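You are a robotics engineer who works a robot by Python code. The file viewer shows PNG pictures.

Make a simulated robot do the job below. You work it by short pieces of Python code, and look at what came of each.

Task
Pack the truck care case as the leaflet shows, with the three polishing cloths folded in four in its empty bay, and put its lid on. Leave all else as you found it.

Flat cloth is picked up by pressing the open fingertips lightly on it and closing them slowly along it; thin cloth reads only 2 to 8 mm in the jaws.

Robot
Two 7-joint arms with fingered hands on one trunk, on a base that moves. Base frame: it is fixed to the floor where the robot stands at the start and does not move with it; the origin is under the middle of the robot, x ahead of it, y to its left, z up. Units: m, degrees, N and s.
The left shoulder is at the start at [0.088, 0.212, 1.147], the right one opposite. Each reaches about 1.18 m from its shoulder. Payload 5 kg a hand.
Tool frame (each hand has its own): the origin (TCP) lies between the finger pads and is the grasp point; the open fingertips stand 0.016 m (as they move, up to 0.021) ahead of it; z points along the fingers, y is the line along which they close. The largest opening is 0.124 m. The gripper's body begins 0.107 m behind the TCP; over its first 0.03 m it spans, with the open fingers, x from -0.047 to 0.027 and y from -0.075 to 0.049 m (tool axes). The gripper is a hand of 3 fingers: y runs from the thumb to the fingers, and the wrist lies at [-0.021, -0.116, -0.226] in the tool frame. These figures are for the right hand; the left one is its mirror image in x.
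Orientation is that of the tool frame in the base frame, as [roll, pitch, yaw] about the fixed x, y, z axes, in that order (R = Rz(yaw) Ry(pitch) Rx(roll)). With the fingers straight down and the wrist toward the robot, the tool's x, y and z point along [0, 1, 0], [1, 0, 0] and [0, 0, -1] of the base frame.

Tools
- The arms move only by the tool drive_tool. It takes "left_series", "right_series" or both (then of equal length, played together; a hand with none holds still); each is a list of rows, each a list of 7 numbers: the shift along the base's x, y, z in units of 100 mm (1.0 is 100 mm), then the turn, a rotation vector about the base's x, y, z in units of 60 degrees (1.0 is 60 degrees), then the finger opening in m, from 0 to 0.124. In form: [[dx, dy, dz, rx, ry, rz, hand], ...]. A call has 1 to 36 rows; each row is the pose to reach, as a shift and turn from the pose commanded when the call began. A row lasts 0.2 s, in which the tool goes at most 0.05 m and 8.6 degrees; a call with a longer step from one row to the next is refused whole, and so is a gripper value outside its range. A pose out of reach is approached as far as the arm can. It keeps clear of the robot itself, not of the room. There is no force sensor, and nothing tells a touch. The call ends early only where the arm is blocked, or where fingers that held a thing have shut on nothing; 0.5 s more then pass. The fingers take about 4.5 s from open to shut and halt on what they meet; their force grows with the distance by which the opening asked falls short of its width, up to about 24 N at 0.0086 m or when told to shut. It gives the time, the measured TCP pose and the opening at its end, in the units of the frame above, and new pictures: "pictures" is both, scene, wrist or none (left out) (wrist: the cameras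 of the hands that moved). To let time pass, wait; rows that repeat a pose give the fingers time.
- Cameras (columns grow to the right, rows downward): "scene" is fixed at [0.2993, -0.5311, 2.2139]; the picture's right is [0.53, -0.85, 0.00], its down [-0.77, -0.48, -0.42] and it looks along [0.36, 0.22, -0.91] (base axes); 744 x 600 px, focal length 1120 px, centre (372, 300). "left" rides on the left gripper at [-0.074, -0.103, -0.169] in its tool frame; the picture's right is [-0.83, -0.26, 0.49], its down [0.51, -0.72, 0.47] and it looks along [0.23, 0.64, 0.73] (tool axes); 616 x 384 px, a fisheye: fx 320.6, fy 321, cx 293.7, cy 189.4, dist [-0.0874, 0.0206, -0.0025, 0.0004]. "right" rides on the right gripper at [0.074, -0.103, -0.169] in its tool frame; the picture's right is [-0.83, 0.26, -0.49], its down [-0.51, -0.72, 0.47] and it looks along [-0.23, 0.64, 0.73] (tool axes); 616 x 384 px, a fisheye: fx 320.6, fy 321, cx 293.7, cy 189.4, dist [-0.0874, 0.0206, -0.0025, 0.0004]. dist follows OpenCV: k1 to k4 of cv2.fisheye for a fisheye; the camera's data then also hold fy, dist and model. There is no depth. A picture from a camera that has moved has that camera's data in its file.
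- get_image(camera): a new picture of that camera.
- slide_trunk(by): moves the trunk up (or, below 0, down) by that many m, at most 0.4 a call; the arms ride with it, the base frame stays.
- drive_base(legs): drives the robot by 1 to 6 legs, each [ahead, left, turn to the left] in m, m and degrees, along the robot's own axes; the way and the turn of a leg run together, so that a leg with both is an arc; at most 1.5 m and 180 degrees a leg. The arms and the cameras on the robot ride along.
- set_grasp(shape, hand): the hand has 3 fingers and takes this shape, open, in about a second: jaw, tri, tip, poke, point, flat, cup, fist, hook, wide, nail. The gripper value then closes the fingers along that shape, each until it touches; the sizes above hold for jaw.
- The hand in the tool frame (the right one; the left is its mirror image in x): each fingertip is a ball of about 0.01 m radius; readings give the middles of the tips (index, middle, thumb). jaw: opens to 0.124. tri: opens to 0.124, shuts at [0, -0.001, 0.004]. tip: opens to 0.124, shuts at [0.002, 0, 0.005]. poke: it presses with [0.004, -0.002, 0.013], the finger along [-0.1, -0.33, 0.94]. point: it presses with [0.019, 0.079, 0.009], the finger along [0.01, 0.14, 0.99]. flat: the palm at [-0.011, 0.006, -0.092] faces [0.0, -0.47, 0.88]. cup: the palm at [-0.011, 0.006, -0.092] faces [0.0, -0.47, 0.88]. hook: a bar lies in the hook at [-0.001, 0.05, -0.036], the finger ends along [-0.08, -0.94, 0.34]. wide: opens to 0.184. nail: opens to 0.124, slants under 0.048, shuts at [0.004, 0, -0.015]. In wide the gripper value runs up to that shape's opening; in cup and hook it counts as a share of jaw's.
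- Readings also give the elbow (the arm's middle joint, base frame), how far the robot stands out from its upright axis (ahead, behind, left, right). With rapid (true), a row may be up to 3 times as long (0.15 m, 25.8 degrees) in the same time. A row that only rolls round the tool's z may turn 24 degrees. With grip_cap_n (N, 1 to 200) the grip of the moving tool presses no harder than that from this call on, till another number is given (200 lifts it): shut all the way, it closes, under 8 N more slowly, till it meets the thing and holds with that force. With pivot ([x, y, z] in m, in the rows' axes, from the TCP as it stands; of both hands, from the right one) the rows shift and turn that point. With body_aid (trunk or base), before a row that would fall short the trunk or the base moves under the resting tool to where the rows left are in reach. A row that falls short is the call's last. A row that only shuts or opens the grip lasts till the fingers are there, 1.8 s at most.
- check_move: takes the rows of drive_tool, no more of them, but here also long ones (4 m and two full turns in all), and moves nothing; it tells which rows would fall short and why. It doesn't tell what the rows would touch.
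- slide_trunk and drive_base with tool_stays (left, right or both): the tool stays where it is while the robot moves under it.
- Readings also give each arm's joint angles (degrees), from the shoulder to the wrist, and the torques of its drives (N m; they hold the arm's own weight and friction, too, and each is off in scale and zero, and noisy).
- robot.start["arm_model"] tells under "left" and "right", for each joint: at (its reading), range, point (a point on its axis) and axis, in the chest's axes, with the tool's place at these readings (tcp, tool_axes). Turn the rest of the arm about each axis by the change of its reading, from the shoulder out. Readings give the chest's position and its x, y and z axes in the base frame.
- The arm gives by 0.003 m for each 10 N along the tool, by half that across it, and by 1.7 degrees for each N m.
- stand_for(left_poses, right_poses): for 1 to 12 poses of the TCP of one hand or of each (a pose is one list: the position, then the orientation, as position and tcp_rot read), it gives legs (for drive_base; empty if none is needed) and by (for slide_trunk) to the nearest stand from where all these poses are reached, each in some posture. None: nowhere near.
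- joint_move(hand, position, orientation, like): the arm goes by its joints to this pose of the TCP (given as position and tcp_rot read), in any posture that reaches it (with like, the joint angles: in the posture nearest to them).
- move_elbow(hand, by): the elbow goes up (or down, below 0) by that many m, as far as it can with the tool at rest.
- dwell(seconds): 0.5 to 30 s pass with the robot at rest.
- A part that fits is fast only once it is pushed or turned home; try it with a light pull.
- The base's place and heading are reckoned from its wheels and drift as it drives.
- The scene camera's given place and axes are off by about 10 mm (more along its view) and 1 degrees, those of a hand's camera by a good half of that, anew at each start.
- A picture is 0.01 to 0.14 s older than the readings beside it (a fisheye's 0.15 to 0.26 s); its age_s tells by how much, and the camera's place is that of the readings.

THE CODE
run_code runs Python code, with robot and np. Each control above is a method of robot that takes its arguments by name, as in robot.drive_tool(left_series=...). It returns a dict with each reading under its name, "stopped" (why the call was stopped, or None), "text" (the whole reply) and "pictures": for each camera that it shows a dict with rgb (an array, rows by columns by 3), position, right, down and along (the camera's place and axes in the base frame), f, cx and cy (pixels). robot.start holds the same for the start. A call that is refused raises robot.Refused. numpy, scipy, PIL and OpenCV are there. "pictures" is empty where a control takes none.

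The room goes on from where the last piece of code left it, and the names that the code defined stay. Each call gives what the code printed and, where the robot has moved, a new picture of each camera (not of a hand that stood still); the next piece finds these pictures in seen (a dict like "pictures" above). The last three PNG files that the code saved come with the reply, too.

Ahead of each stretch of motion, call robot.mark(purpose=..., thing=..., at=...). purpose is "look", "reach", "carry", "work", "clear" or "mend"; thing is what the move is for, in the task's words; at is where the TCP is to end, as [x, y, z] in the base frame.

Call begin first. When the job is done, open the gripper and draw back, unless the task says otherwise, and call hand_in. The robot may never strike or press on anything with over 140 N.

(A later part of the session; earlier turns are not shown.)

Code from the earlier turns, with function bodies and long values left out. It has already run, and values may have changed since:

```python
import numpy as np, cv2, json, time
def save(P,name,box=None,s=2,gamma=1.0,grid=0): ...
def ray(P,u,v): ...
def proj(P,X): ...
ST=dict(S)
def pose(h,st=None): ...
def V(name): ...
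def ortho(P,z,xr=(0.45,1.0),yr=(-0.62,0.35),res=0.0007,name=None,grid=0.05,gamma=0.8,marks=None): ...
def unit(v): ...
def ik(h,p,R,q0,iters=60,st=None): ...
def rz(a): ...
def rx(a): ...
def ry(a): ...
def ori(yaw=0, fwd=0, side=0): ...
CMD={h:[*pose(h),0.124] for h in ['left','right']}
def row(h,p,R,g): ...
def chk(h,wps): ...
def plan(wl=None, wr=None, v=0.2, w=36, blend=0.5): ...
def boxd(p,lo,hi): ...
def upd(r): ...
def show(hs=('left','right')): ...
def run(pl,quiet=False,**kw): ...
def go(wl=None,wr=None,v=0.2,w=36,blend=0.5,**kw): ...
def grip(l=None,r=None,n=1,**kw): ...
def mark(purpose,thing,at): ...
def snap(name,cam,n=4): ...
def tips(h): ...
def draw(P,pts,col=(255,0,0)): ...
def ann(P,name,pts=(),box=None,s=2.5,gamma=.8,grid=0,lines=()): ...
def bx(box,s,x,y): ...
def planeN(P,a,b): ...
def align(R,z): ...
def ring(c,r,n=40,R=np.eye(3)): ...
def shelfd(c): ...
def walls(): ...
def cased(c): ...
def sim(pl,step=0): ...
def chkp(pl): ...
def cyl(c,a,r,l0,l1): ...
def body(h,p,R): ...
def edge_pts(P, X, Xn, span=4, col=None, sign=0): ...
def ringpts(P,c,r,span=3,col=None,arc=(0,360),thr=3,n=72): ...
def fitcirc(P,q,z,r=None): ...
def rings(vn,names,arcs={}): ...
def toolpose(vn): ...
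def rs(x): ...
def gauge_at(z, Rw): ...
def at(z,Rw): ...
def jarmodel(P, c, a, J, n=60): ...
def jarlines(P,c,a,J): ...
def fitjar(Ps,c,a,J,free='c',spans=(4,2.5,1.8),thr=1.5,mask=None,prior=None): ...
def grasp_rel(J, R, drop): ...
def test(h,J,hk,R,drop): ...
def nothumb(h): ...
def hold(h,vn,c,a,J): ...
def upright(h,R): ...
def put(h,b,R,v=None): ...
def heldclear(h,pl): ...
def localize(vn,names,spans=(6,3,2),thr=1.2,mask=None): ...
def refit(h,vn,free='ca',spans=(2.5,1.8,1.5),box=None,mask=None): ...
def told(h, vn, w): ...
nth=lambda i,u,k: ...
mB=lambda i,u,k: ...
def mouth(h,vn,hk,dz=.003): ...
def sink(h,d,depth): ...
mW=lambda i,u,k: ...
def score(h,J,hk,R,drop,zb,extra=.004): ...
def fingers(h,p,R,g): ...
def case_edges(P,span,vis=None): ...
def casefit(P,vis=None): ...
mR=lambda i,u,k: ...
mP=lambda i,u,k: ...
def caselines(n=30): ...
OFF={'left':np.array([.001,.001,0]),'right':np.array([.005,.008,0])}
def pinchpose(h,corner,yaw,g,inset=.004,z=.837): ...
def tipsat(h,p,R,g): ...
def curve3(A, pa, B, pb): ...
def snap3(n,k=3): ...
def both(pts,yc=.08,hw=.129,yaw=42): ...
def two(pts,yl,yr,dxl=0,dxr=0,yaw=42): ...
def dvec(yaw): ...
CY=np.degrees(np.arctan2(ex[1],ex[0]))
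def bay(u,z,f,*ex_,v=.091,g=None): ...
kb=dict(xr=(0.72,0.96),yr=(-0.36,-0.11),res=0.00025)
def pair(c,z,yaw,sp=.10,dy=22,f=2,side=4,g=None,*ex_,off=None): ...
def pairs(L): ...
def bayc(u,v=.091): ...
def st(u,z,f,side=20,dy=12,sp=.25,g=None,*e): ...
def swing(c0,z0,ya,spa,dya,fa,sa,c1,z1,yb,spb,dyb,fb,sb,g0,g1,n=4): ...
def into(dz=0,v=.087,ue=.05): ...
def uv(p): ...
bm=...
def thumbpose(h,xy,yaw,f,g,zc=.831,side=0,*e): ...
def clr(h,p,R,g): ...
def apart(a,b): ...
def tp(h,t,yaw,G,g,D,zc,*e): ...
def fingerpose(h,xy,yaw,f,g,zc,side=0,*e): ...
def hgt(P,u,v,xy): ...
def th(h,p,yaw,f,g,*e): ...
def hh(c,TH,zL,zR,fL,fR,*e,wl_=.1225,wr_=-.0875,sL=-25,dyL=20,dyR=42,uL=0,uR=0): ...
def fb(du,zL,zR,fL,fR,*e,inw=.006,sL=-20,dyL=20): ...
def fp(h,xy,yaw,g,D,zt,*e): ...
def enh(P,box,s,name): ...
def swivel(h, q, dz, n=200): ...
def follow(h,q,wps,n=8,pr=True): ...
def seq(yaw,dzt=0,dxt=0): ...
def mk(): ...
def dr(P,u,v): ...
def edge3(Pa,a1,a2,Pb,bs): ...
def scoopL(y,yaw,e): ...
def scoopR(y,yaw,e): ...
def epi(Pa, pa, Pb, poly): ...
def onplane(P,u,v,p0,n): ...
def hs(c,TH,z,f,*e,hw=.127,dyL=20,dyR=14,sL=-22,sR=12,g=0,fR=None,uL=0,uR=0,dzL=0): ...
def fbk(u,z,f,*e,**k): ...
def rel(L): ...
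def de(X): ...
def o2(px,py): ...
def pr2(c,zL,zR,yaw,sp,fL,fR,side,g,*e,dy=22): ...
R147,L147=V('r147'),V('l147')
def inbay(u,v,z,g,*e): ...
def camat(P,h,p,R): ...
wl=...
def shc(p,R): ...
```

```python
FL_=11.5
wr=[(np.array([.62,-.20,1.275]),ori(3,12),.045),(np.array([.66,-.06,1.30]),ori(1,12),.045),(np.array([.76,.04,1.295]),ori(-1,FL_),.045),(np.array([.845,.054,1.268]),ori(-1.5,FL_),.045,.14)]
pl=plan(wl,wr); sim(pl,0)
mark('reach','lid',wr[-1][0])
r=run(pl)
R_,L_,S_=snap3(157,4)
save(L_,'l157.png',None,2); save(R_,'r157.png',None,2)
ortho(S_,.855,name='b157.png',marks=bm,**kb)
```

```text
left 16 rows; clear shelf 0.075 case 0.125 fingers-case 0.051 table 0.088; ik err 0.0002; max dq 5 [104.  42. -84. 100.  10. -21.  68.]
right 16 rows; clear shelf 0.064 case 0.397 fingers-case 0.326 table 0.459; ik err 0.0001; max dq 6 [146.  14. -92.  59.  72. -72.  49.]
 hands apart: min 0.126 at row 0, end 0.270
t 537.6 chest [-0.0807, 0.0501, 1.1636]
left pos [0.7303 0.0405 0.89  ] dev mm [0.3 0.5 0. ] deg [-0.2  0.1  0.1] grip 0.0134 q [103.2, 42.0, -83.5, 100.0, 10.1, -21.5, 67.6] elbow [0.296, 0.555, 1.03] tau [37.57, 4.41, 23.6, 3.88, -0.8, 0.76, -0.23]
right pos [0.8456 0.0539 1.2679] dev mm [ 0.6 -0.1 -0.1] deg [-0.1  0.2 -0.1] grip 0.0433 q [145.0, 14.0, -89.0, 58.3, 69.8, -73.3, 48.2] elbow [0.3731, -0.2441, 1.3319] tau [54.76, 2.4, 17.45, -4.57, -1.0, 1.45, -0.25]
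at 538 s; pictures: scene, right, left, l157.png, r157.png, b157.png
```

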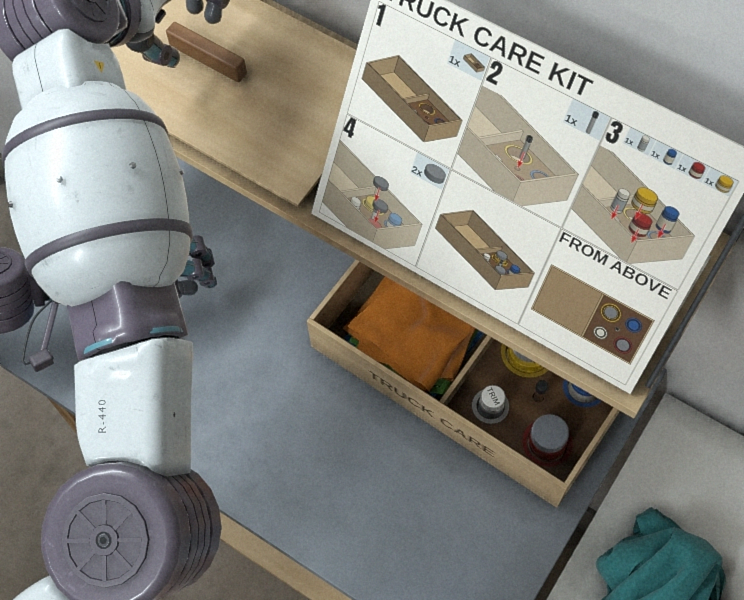

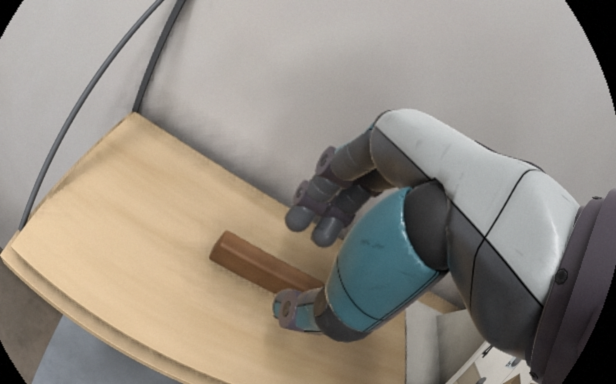

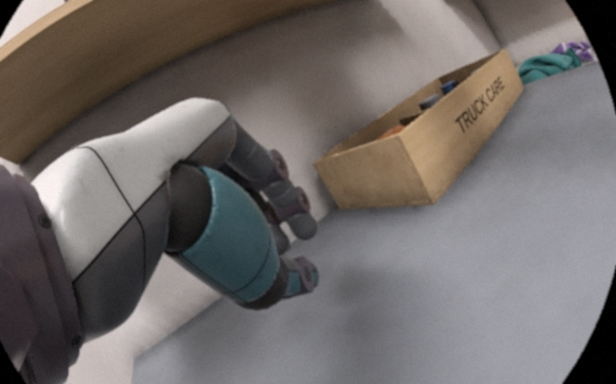

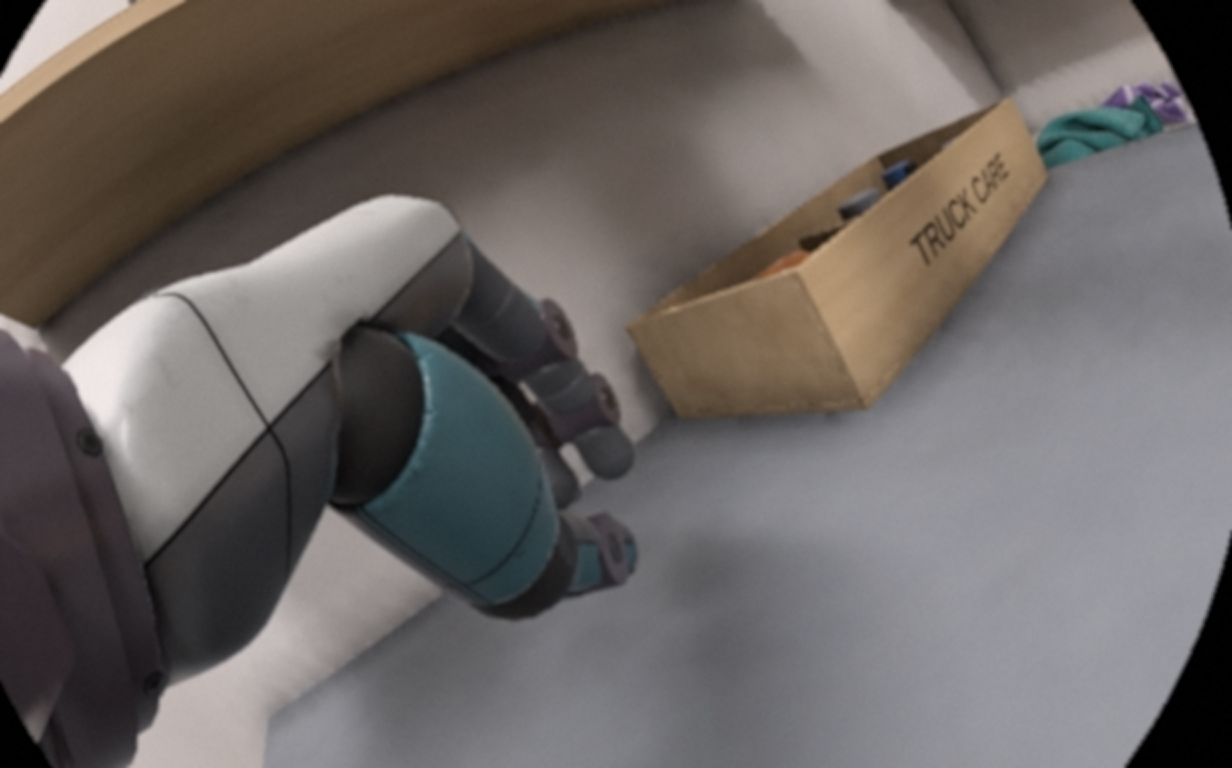

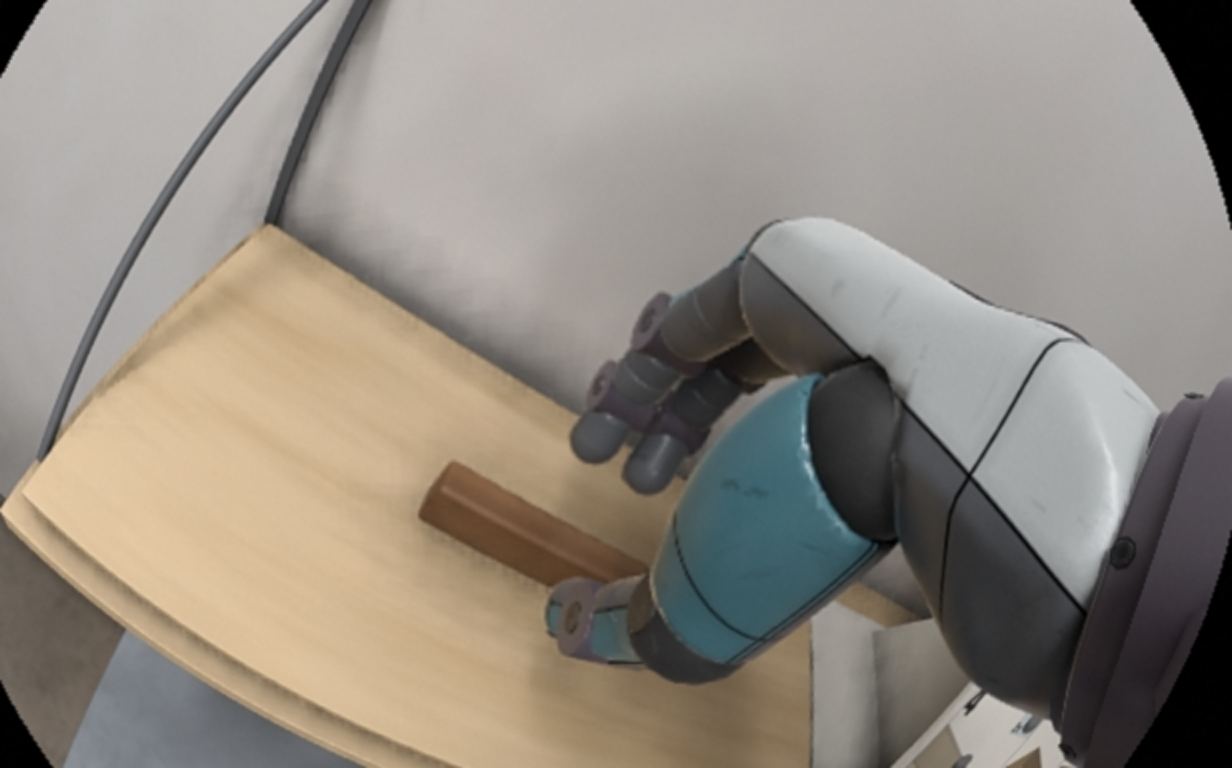

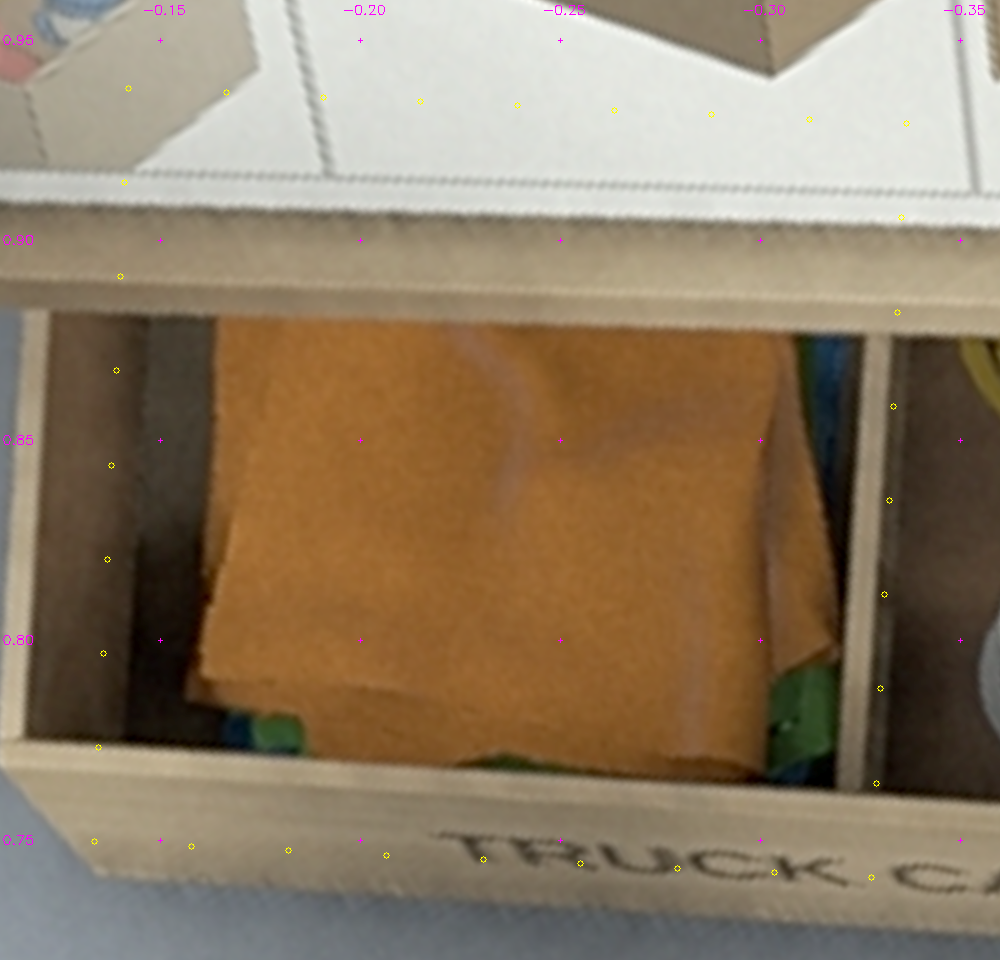

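```python
save(R_,'r157z.png',(195,215,345,315),8,.9,10)
save(R_,'r157y.png',(0,90,170,290),6,1.2,10)
save(S_,'s157z.png',(155,10,265,95),10,.9,10)
```

```text
at 538 s; pictures: r157z.png, r157y.png, s157z.png
```

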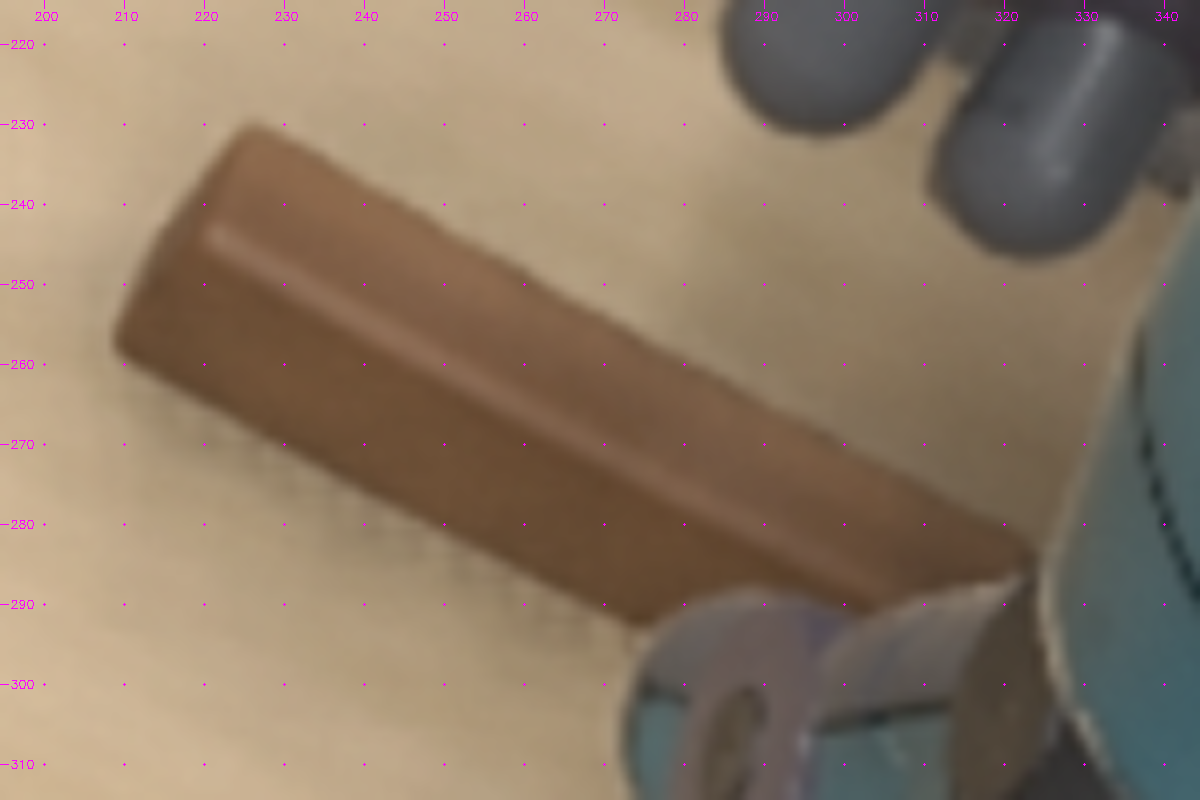

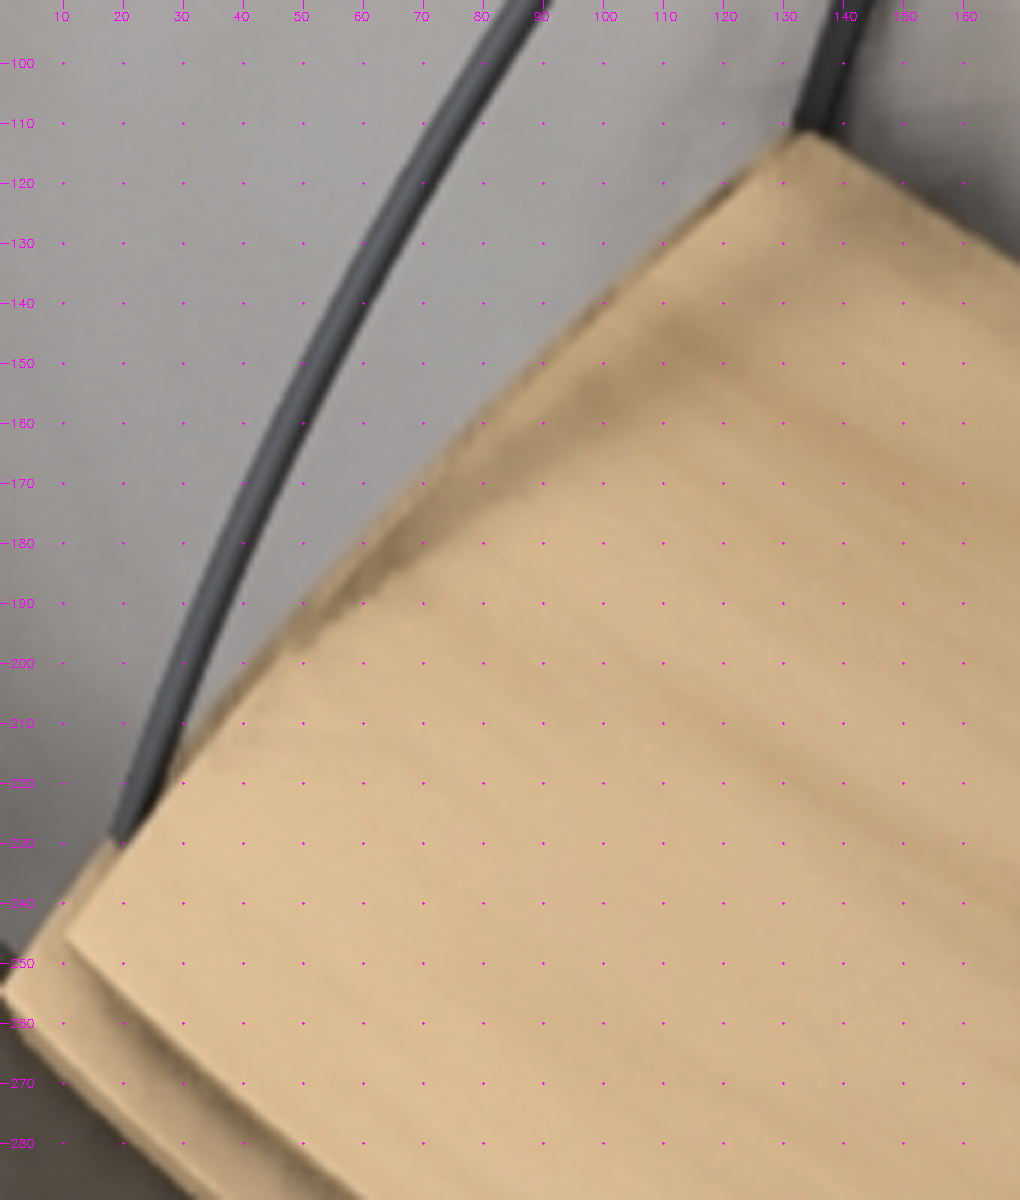

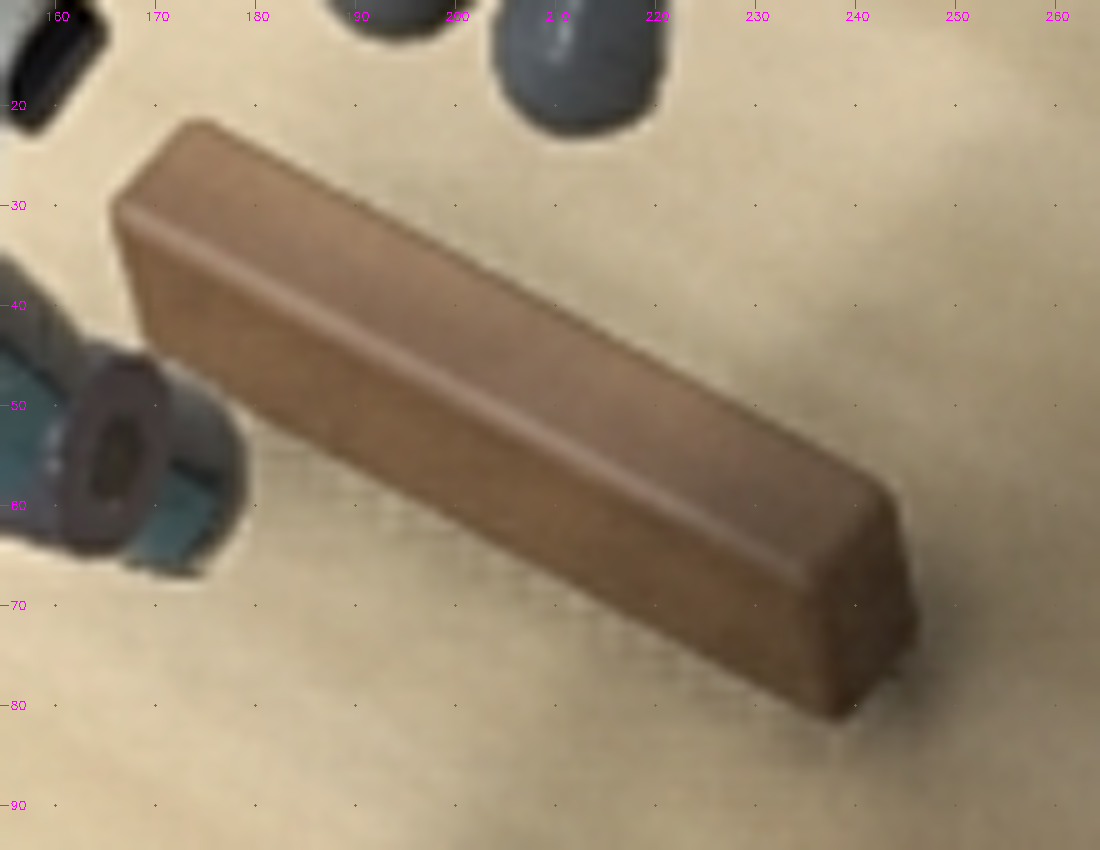

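```python
from scipy.optimize import least_squares
def lid_edges(m):
    cx,cy,z,yaw,Ln,Wd,hl,hw,hh_=m[:9]
    Rz_=rz(yaw); c=np.array([cx,cy,z]); P=lambda a,b,d:c+Rz_@np.array([a,b,d])
    a,b=Wd/2,Ln/2; p,q=hw/2,hl/2
    return dict(F=(P(-a,-b,0),P(-a,b,0)),B=(P(a,-b,0),P(a,b,0)),R=(P(-a,-b,0),P(a,-b,0)),L=(P(-a,b,0),P(a,b,0)),
      hFb=(P(-p,-q,0),P(-p,q,0)),hFt=(P(-p,-q,hh_),P(-p,q,hh_)),hBt=(P(p,-q,hh_),P(p,q,hh_)),hLt=(P(-p,q,hh_),P(p,q,hh_)),hRb=(P(-p,-q,0),P(p,-q,0)),
      hFLv=(P(-p,q,0),P(-p,q,hh_)),hBRv=(P(p,-q,0),P(p,-q,hh_)))
def edge_res(P,e,u,v,off=0):
    o,d=ray(P,u,v); o=o+off; n=unit(np.cross(e[0]-o,e[1]-o)); return (d@n)/np.linalg.norm(d)*P['f']
S155=V('s155') if True else None
obsS=[('F',20,47.5),('L',20,47.5),('F',297.5,205.3),('R',297.5,205.3),('R',321,174),('B',260,0),('B',340,40),
      ('hFb',180,50.7),('hFb',230,77.5),('hBt',180,23.7),('hBt',235,53),('hFt',175,35.3),('hFt',230,64.5),('hLt',169,25.3),('hRb',242.5,78.2),('hFLv',167.3,38),('hBRv',245.6,66)]
obsR=[('F',10.5,245.5),('L',10.5,245.5),('L',25,224.7),('L',50,196),('F',60,289),('F',190,384),('R',405.5,320),('R',405,380),
      ('hFb',220,265),('hFb',265,288.6),('hBt',240,236.3),('hBt',315,279),('hFt',230,249),('hFt',295,284.5),('hLt',219.5,235.5),('hFLv',211,250)]
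obsR2=[('F',497.5,118),('R',497.5,118),('R',496.5,85),('B',496.5,85),('hFb',429,41.5),('hFb',379.5,9),('hFLv',379.5,9),('hRb',429,41.5)]
def res(x):
    E=lid_edges(x); r=[edge_res(S_,E[k],u,v)/.5 for k,u,v in obsS]+[edge_res(R_,E[k],u,v,x[9:12])/.6 for k,u,v in obsR]+[edge_res(R147,E[k],u,v,x[12:15])/.8 for k,u,v in obsR2]
    return np.r_[r,x[9:15]/.003]
x0=np.r_[.867,.061,1.195,-1.5,.39,.2,.1,.016,.025,np.zeros(6)]
s=least_squares(res,x0,x_scale=np.r_[[.001]*3,.1,[.001]*11]); LM=s.x; print(np.round(LM,4)); print(np.round(s.fun,1))
print(np.round(np.sqrt(np.diag(np.linalg.inv(s.jac.T@s.jac))),4))
pr,Rr=pose('right')
print('cam in tool',Rr.T@(np.array(R_['position'])-pr))
for t in tips('right'): print(np.round(t,4),np.round(proj(S_,t+OFF['right']),1),np.round(proj(R_,t+OFF['right']),1))
```

```text
[ 0.8685  0.0593  1.1938 -2.3199  0.3877  0.2086  0.1011  0.0147  0.0285  0.0007 -0.001  -0.0002 -0.0017 -0.0012 -0.001 ]
[ -1.5   0.4   6.6   4.1   1.5  -3.4   0.9  -0.7   1.3  -0.5   1.3  -2.4  -0.1   0.5  -4.4  -1.7  -1.7   7.4   2.    0.6   2.3   8.1 -20.3   0.4
  -0.3   2.6   2.7   2.7  -0.1   0.2  -1.   -2.6  -1.7  -1.6  -0.1  -0.4  -0.4   1.    1.2   1.1  -1.    0.2  -0.3  -0.1  -0.6  -0.4  -0.3]
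[0.0012 0.0012 0.002  0.0892 0.0011 0.0007 0.0006 0.0004 0.0005 0.0009 0.0014 0.0016 0.0024 0.0012 0.0019]
cam in tool [ 0.0877 -0.1006 -0.1704]
[0.8775 0.0652 1.2692] [193.4   5.4] [296.7 219.3]
[0.8783 0.0412 1.2691] [211.9  13.9] [323.5 233.5]
[0.8147 0.0541 1.259 ] [169.3  55.6] [290.  305.4]
at 538 s; pictures: none, as the robot has not moved
```

```python
obsR=[o for o in obsR if o[1]!=190]
s=least_squares(res,x0,x_scale=np.r_[[.001]*3,.1,[.001]*11],loss='soft_l1'); LM=s.x; print(np.round(LM,4)); print(np.round(s.fun,1))
E=lid_edges(LM)
def ov(P,E,name,box,s_,off=0,gamma=.9):
    pts=[a+(b-a)*t-off for a,b in E.values() for t in np.linspace(0,1,25 if np.linalg.norm(b-a)>.15 else 6)]
    ann(P,name,pts=pts,box=box,s=s_,gamma=gamma)
ov(R_,E,'r157o.png',(0,90,440,384),3,LM[9:12])
ov(V('s155'),E,'s155o.png',(0,0,350,230),4)
```

```text
[ 0.8697  0.0612  1.1922 -1.6871  0.3909  0.2058  0.1005  0.0158  0.0269 -0.0025  0.0009  0.0012 -0.0023 -0.0003 -0.0017]
[-1.2  1.9 -0.5  1.8  0.  -1.7  0.9  0.   0.9  0.3  0.8 -0.3  0.8 -0.1 -2.2 -0.2 -1.6  1.3  0.5 -0.5  2.   0.1  2.5  1.2  0.  -0.5  1.6 -2.4  0.2
 -2.1 -1.4 -0.8 -2.  -0.9  0.2 -0.1  1.3  1.7  1.4 -0.4 -0.8  0.3  0.4 -0.8 -0.1 -0.6]
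at 538 s; pictures: r157o.png, s155o.png
```

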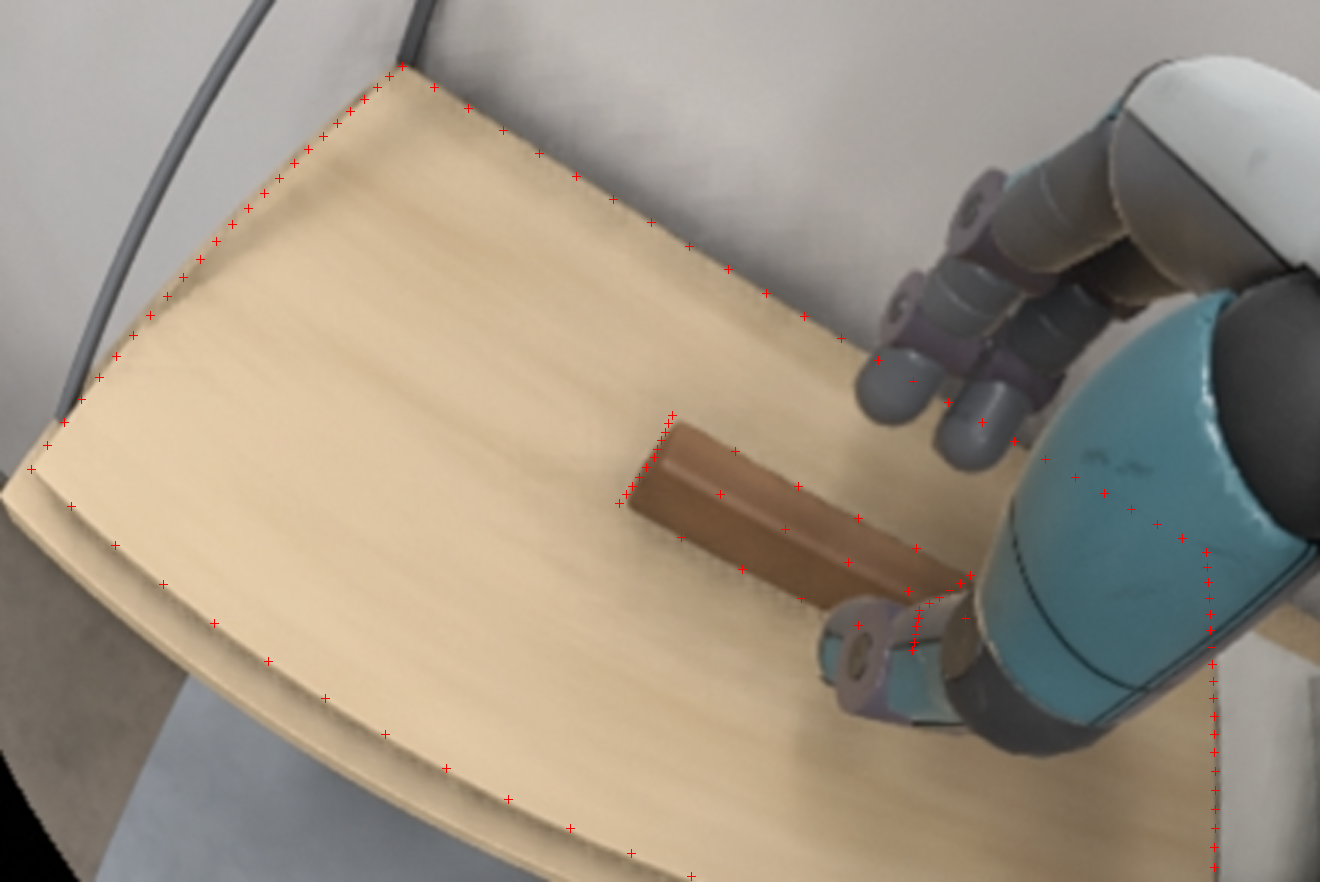

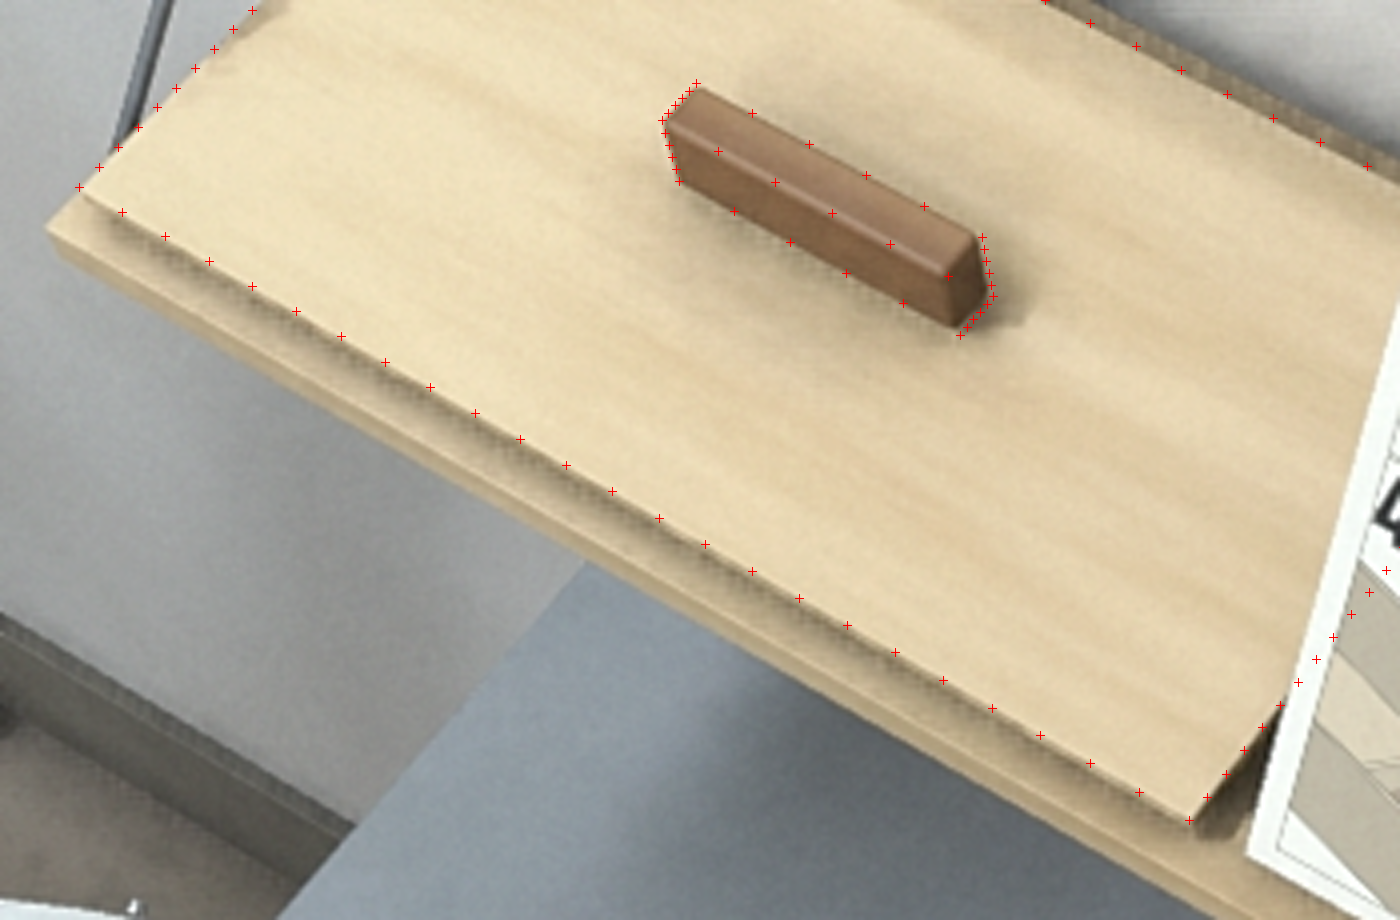

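```python
YL=-1.7
Rg=ori(YL,FL_)
wr=[(np.array([.869,.053,1.243]),Rg,.036,.08),(np.array([.871,.053,1.215]),Rg,.031,.05)]
pl=plan(None,wr); sim(pl,0)
mark('reach','lid',wr[-1][0])
r=run(pl)
print(tips('right'))
R_,L_,S_=snap3(158,3)
save(R_,'r158z.png',(195,170,375,345),6,.9,10)
save(S_,'s158z.png',(155,0,275,105),9,.9,10)
```

```text
right 8 rows; clear shelf 0.012 case 0.407 fingers-case 0.343 table 0.427; ik err 0.0002; max dq 1 [142.  14. -90.  57.  68. -69.  49.]
 hands apart: min 0.239 at row 7, end 0.239
t 539.5 chest [-0.0811, 0.0504, 1.1631]
right pos [0.8706 0.0526 1.2164] dev mm [-0.4 -0.4  1.4] deg [-0.1  0.1 -0. ] grip 0.0312 q [141.7, 13.5, -90.4, 56.8, 68.1, -69.6, 48.7] elbow [0.3829, -0.2391, 1.3052] tau [53.69, 1.18, 17.39, -4.51, -0.74, 1.1, -0.24]
[[0.8957 0.0633 1.2165]
 [0.8961 0.0401 1.2159]
 [0.8454 0.0532 1.2084]]
at 540 s; pictures: scene, right, r158z.png, s158z.png
```

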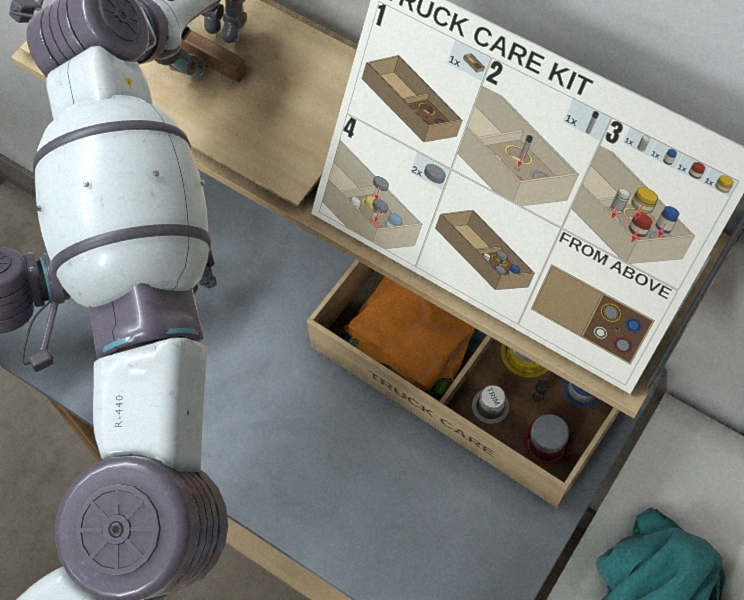

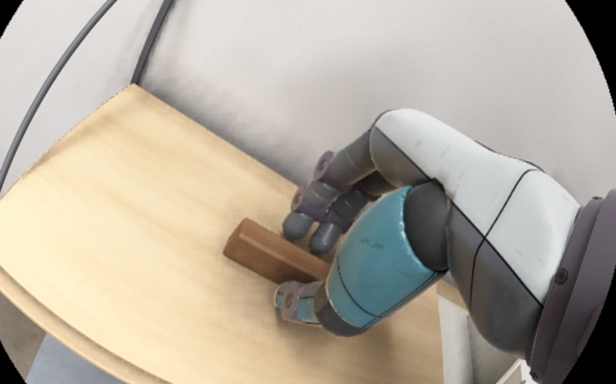

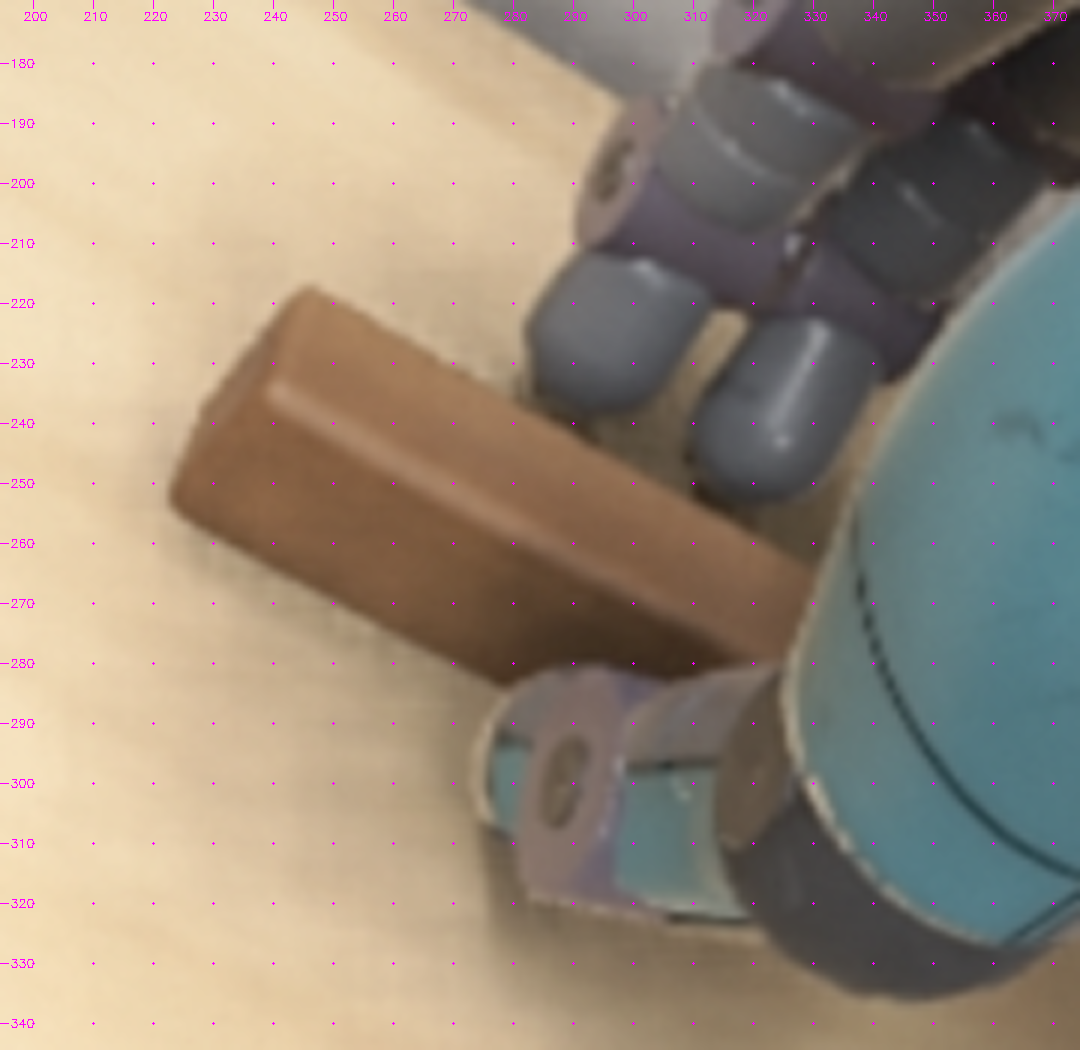

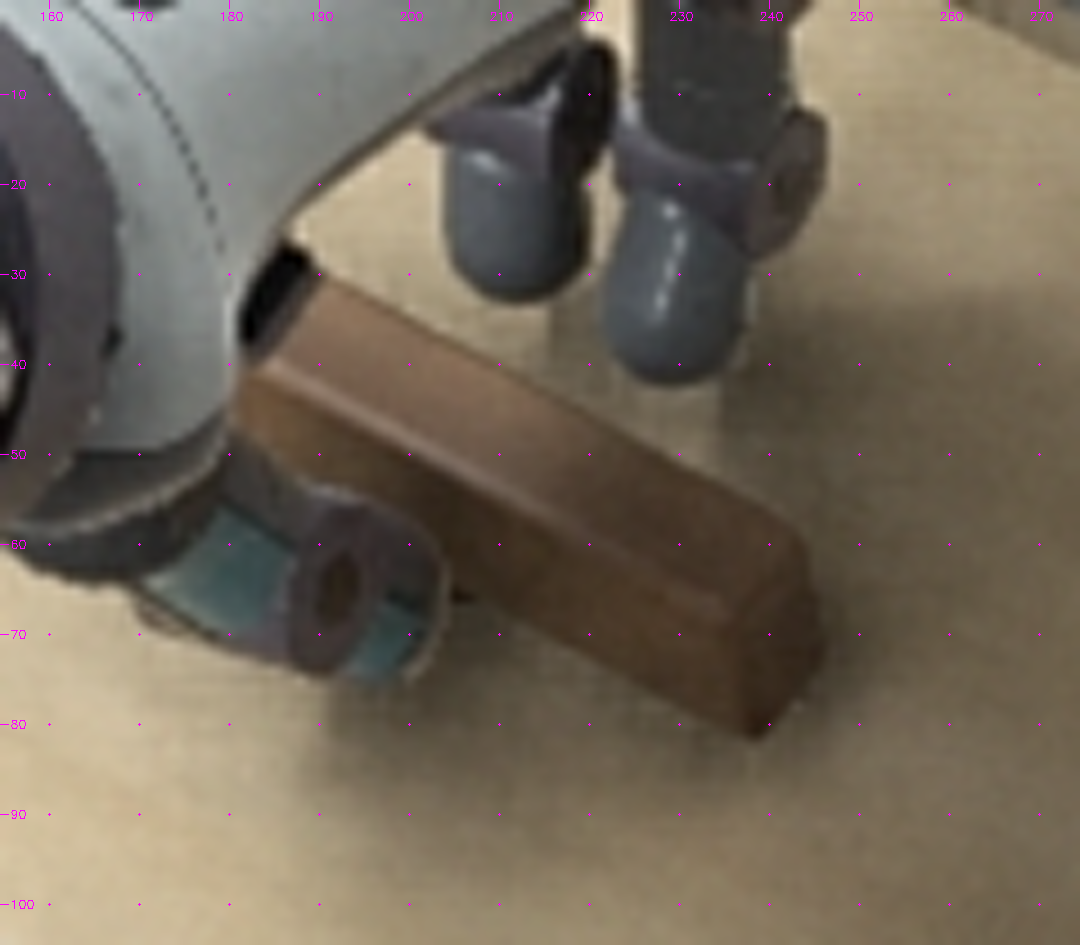

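```python
print(pose('right'), CMD['right'])
print(ST.keys())
```

```text
(array([0.8706, 0.0526, 1.2164]), array([[ 0.0297,  0.9798,  0.1975],
       [ 0.9996, -0.0287, -0.0076],
       [-0.0017,  0.1977, -0.9803]])) [array([0.871, 0.053, 1.215]), array([[ 0.0297,  0.9795,  0.1993],
       [ 0.9996, -0.0291, -0.0059],
       [ 0.    ,  0.1994, -0.9799]]), 0.031]
dict_keys(['stopped', 'text', 'time', 'left_position', 'left_tcp_rot', 'left_grip_width', 'left_shape', 'left_fingertips', 'left_joint angles', 'left_joint torques', 'left_elbow', 'right_position', 'right_tcp_rot', 'right_grip_width', 'right_shape', 'right_fingertips', 'right_joint angles', 'right_joint torques', 'right_elbow', 'trunk travel left (down, up)', 'robot x, y, heading', 'stands out', 'chest position', 'chest axes', 'pictures', 'arm_model', "left joints allow a turn about the tool's z of", 'stopped in row 6 (left hand)', 'stopped in row 7 (left hand)', "right joints allow a turn about the tool's z of", 'stopped in row 7 (right hand)', 'stopped in row 5 (left hand)'])
at 540 s; pictures: none, as the robot has not moved
```

```python
R_,L_,S_=snap3(159,3)
save(R_,'r.png',None,2) if True else None
save(S_,'s.png',None,1.5)
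save(L_,'l.png',None,2)
print(tips('right'))
print(ST['right_joint angles'],ST['right_joint torques'],ST['right_elbow'])
```

```text
[[0.8957 0.0633 1.2165]
 [0.8961 0.0401 1.2159]
 [0.8454 0.0532 1.2084]]
[141.7, 13.5, -90.4, 56.8, 68.1, -69.6, 48.7] [53.69, 1.18, 17.39, -4.51, -0.74, 1.1, -0.24] [0.3829, -0.2391, 1.3052]
at 540 s; pictures: r.png, s.png, l.png
```

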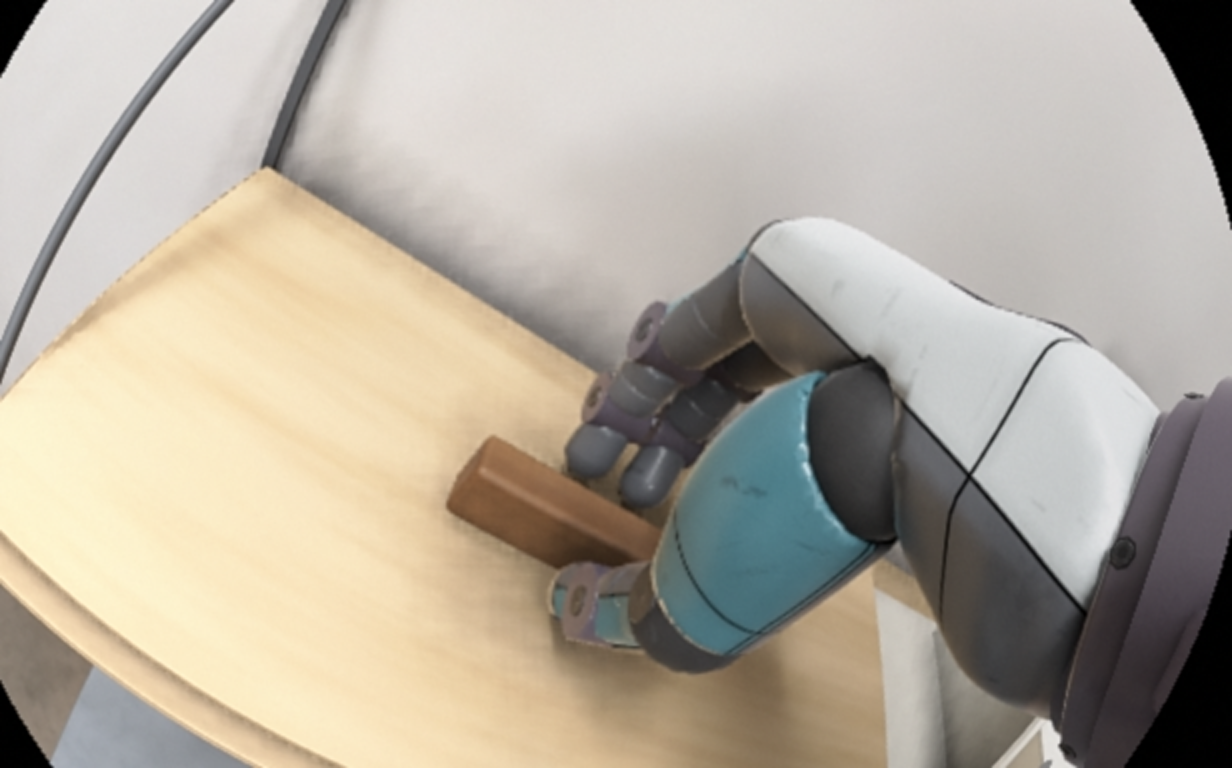

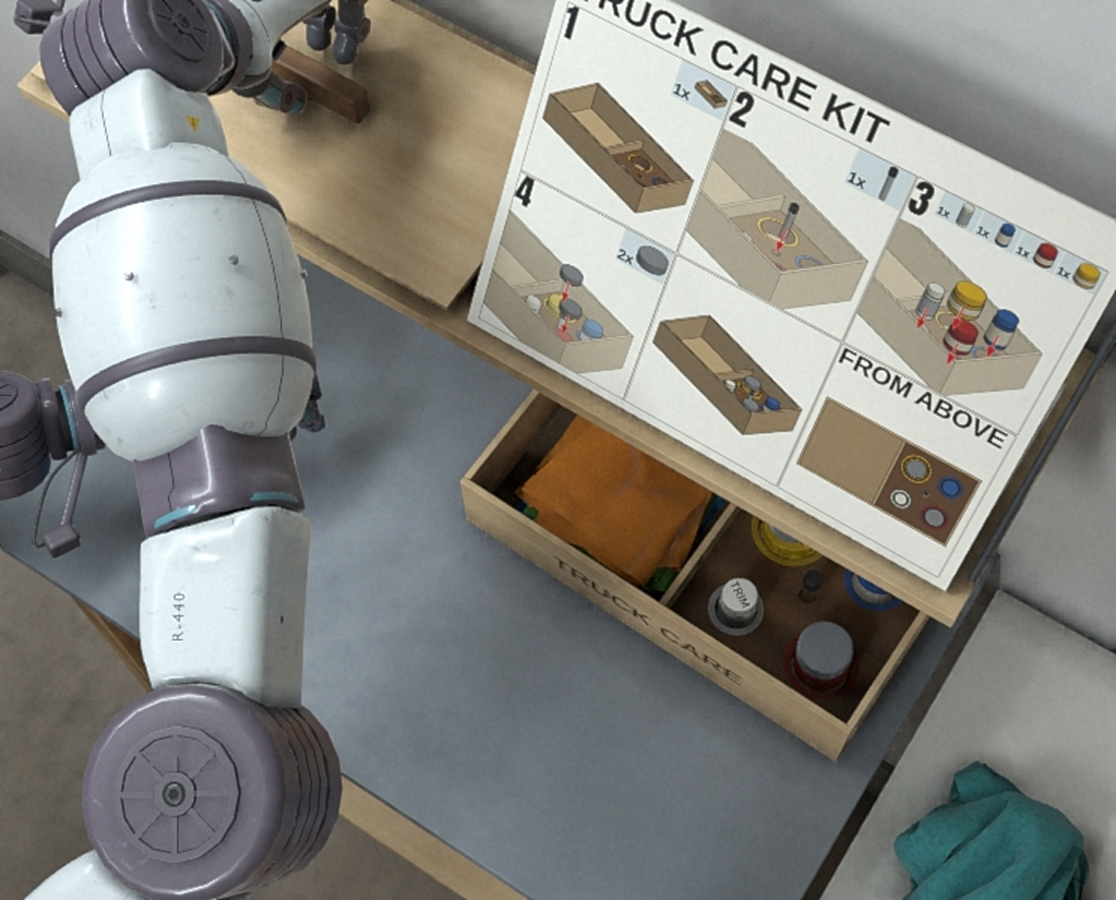

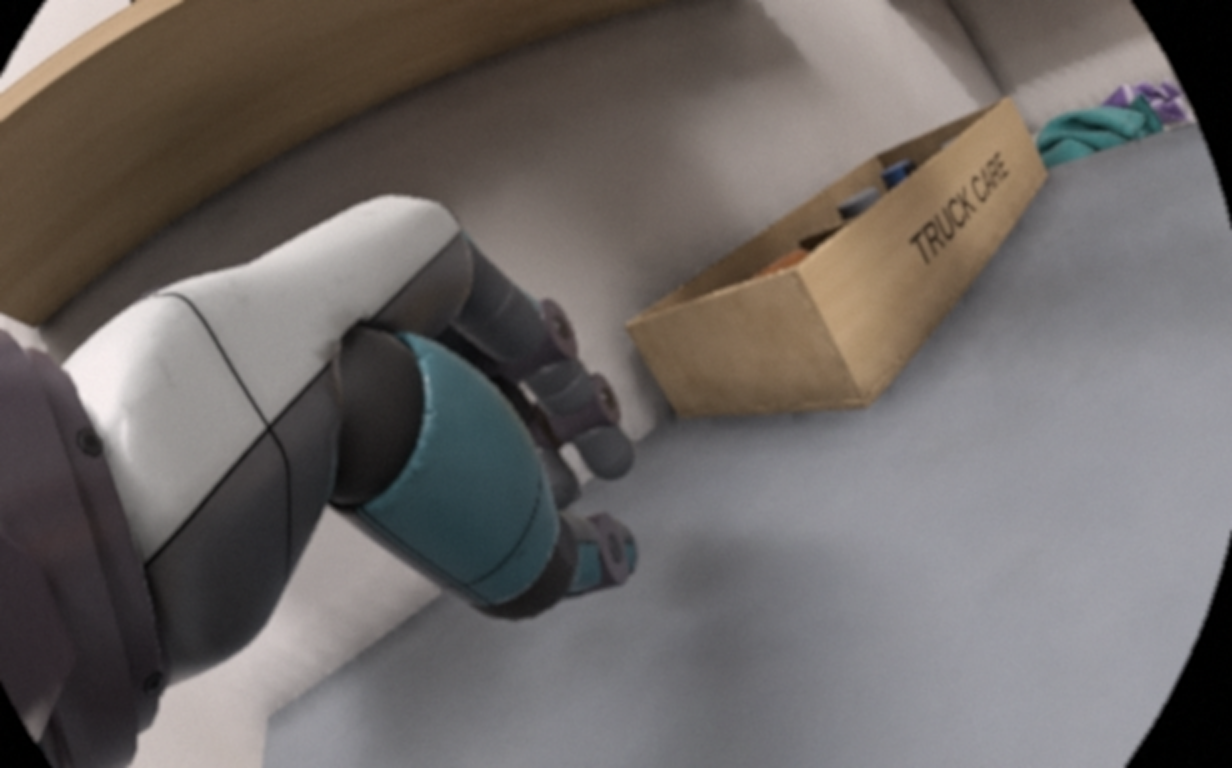

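```python
Rg=ori(-1.7,11.0)
pg=np.array([0.871,0.053,1.2145])
mark('reach','lid',pg)
pl={'right':[(np.array([0.871,0.053,1.215]),ori(-1.7,11.25),0.022),(pg,Rg,0.0),(pg,Rg,0.0)]}
r=run(pl,grip_cap_n=200)
print(tips('right'),ST['right_grip_width'])
R_,L_,S_=snap3(160,3)
save(R_,'r.png',None,2); save(S_,'s.png',(100,0,400,240),3)
```

```text
t 540.6 chest [-0.081, 0.0504, 1.163]
right pos [0.8714 0.0529 1.215 ] dev mm [ 0.4 -0.1  0.5] deg [ 0.3 -0.   0.1] grip 0.02 q [141.5, 13.5, -90.2, 56.4, 68.4, -69.6, 48.4] elbow [0.3842, -0.239, 1.304] tau [56.93, 1.4, 17.74, -4.97, -1.02, 1.53, -0.23]
[[0.889  0.0643 1.2138]
 [0.8879 0.0409 1.2153]
 [0.856  0.0539 1.2102]] 0.02
at 541 s; pictures: scene, right, r.png, s.png
```

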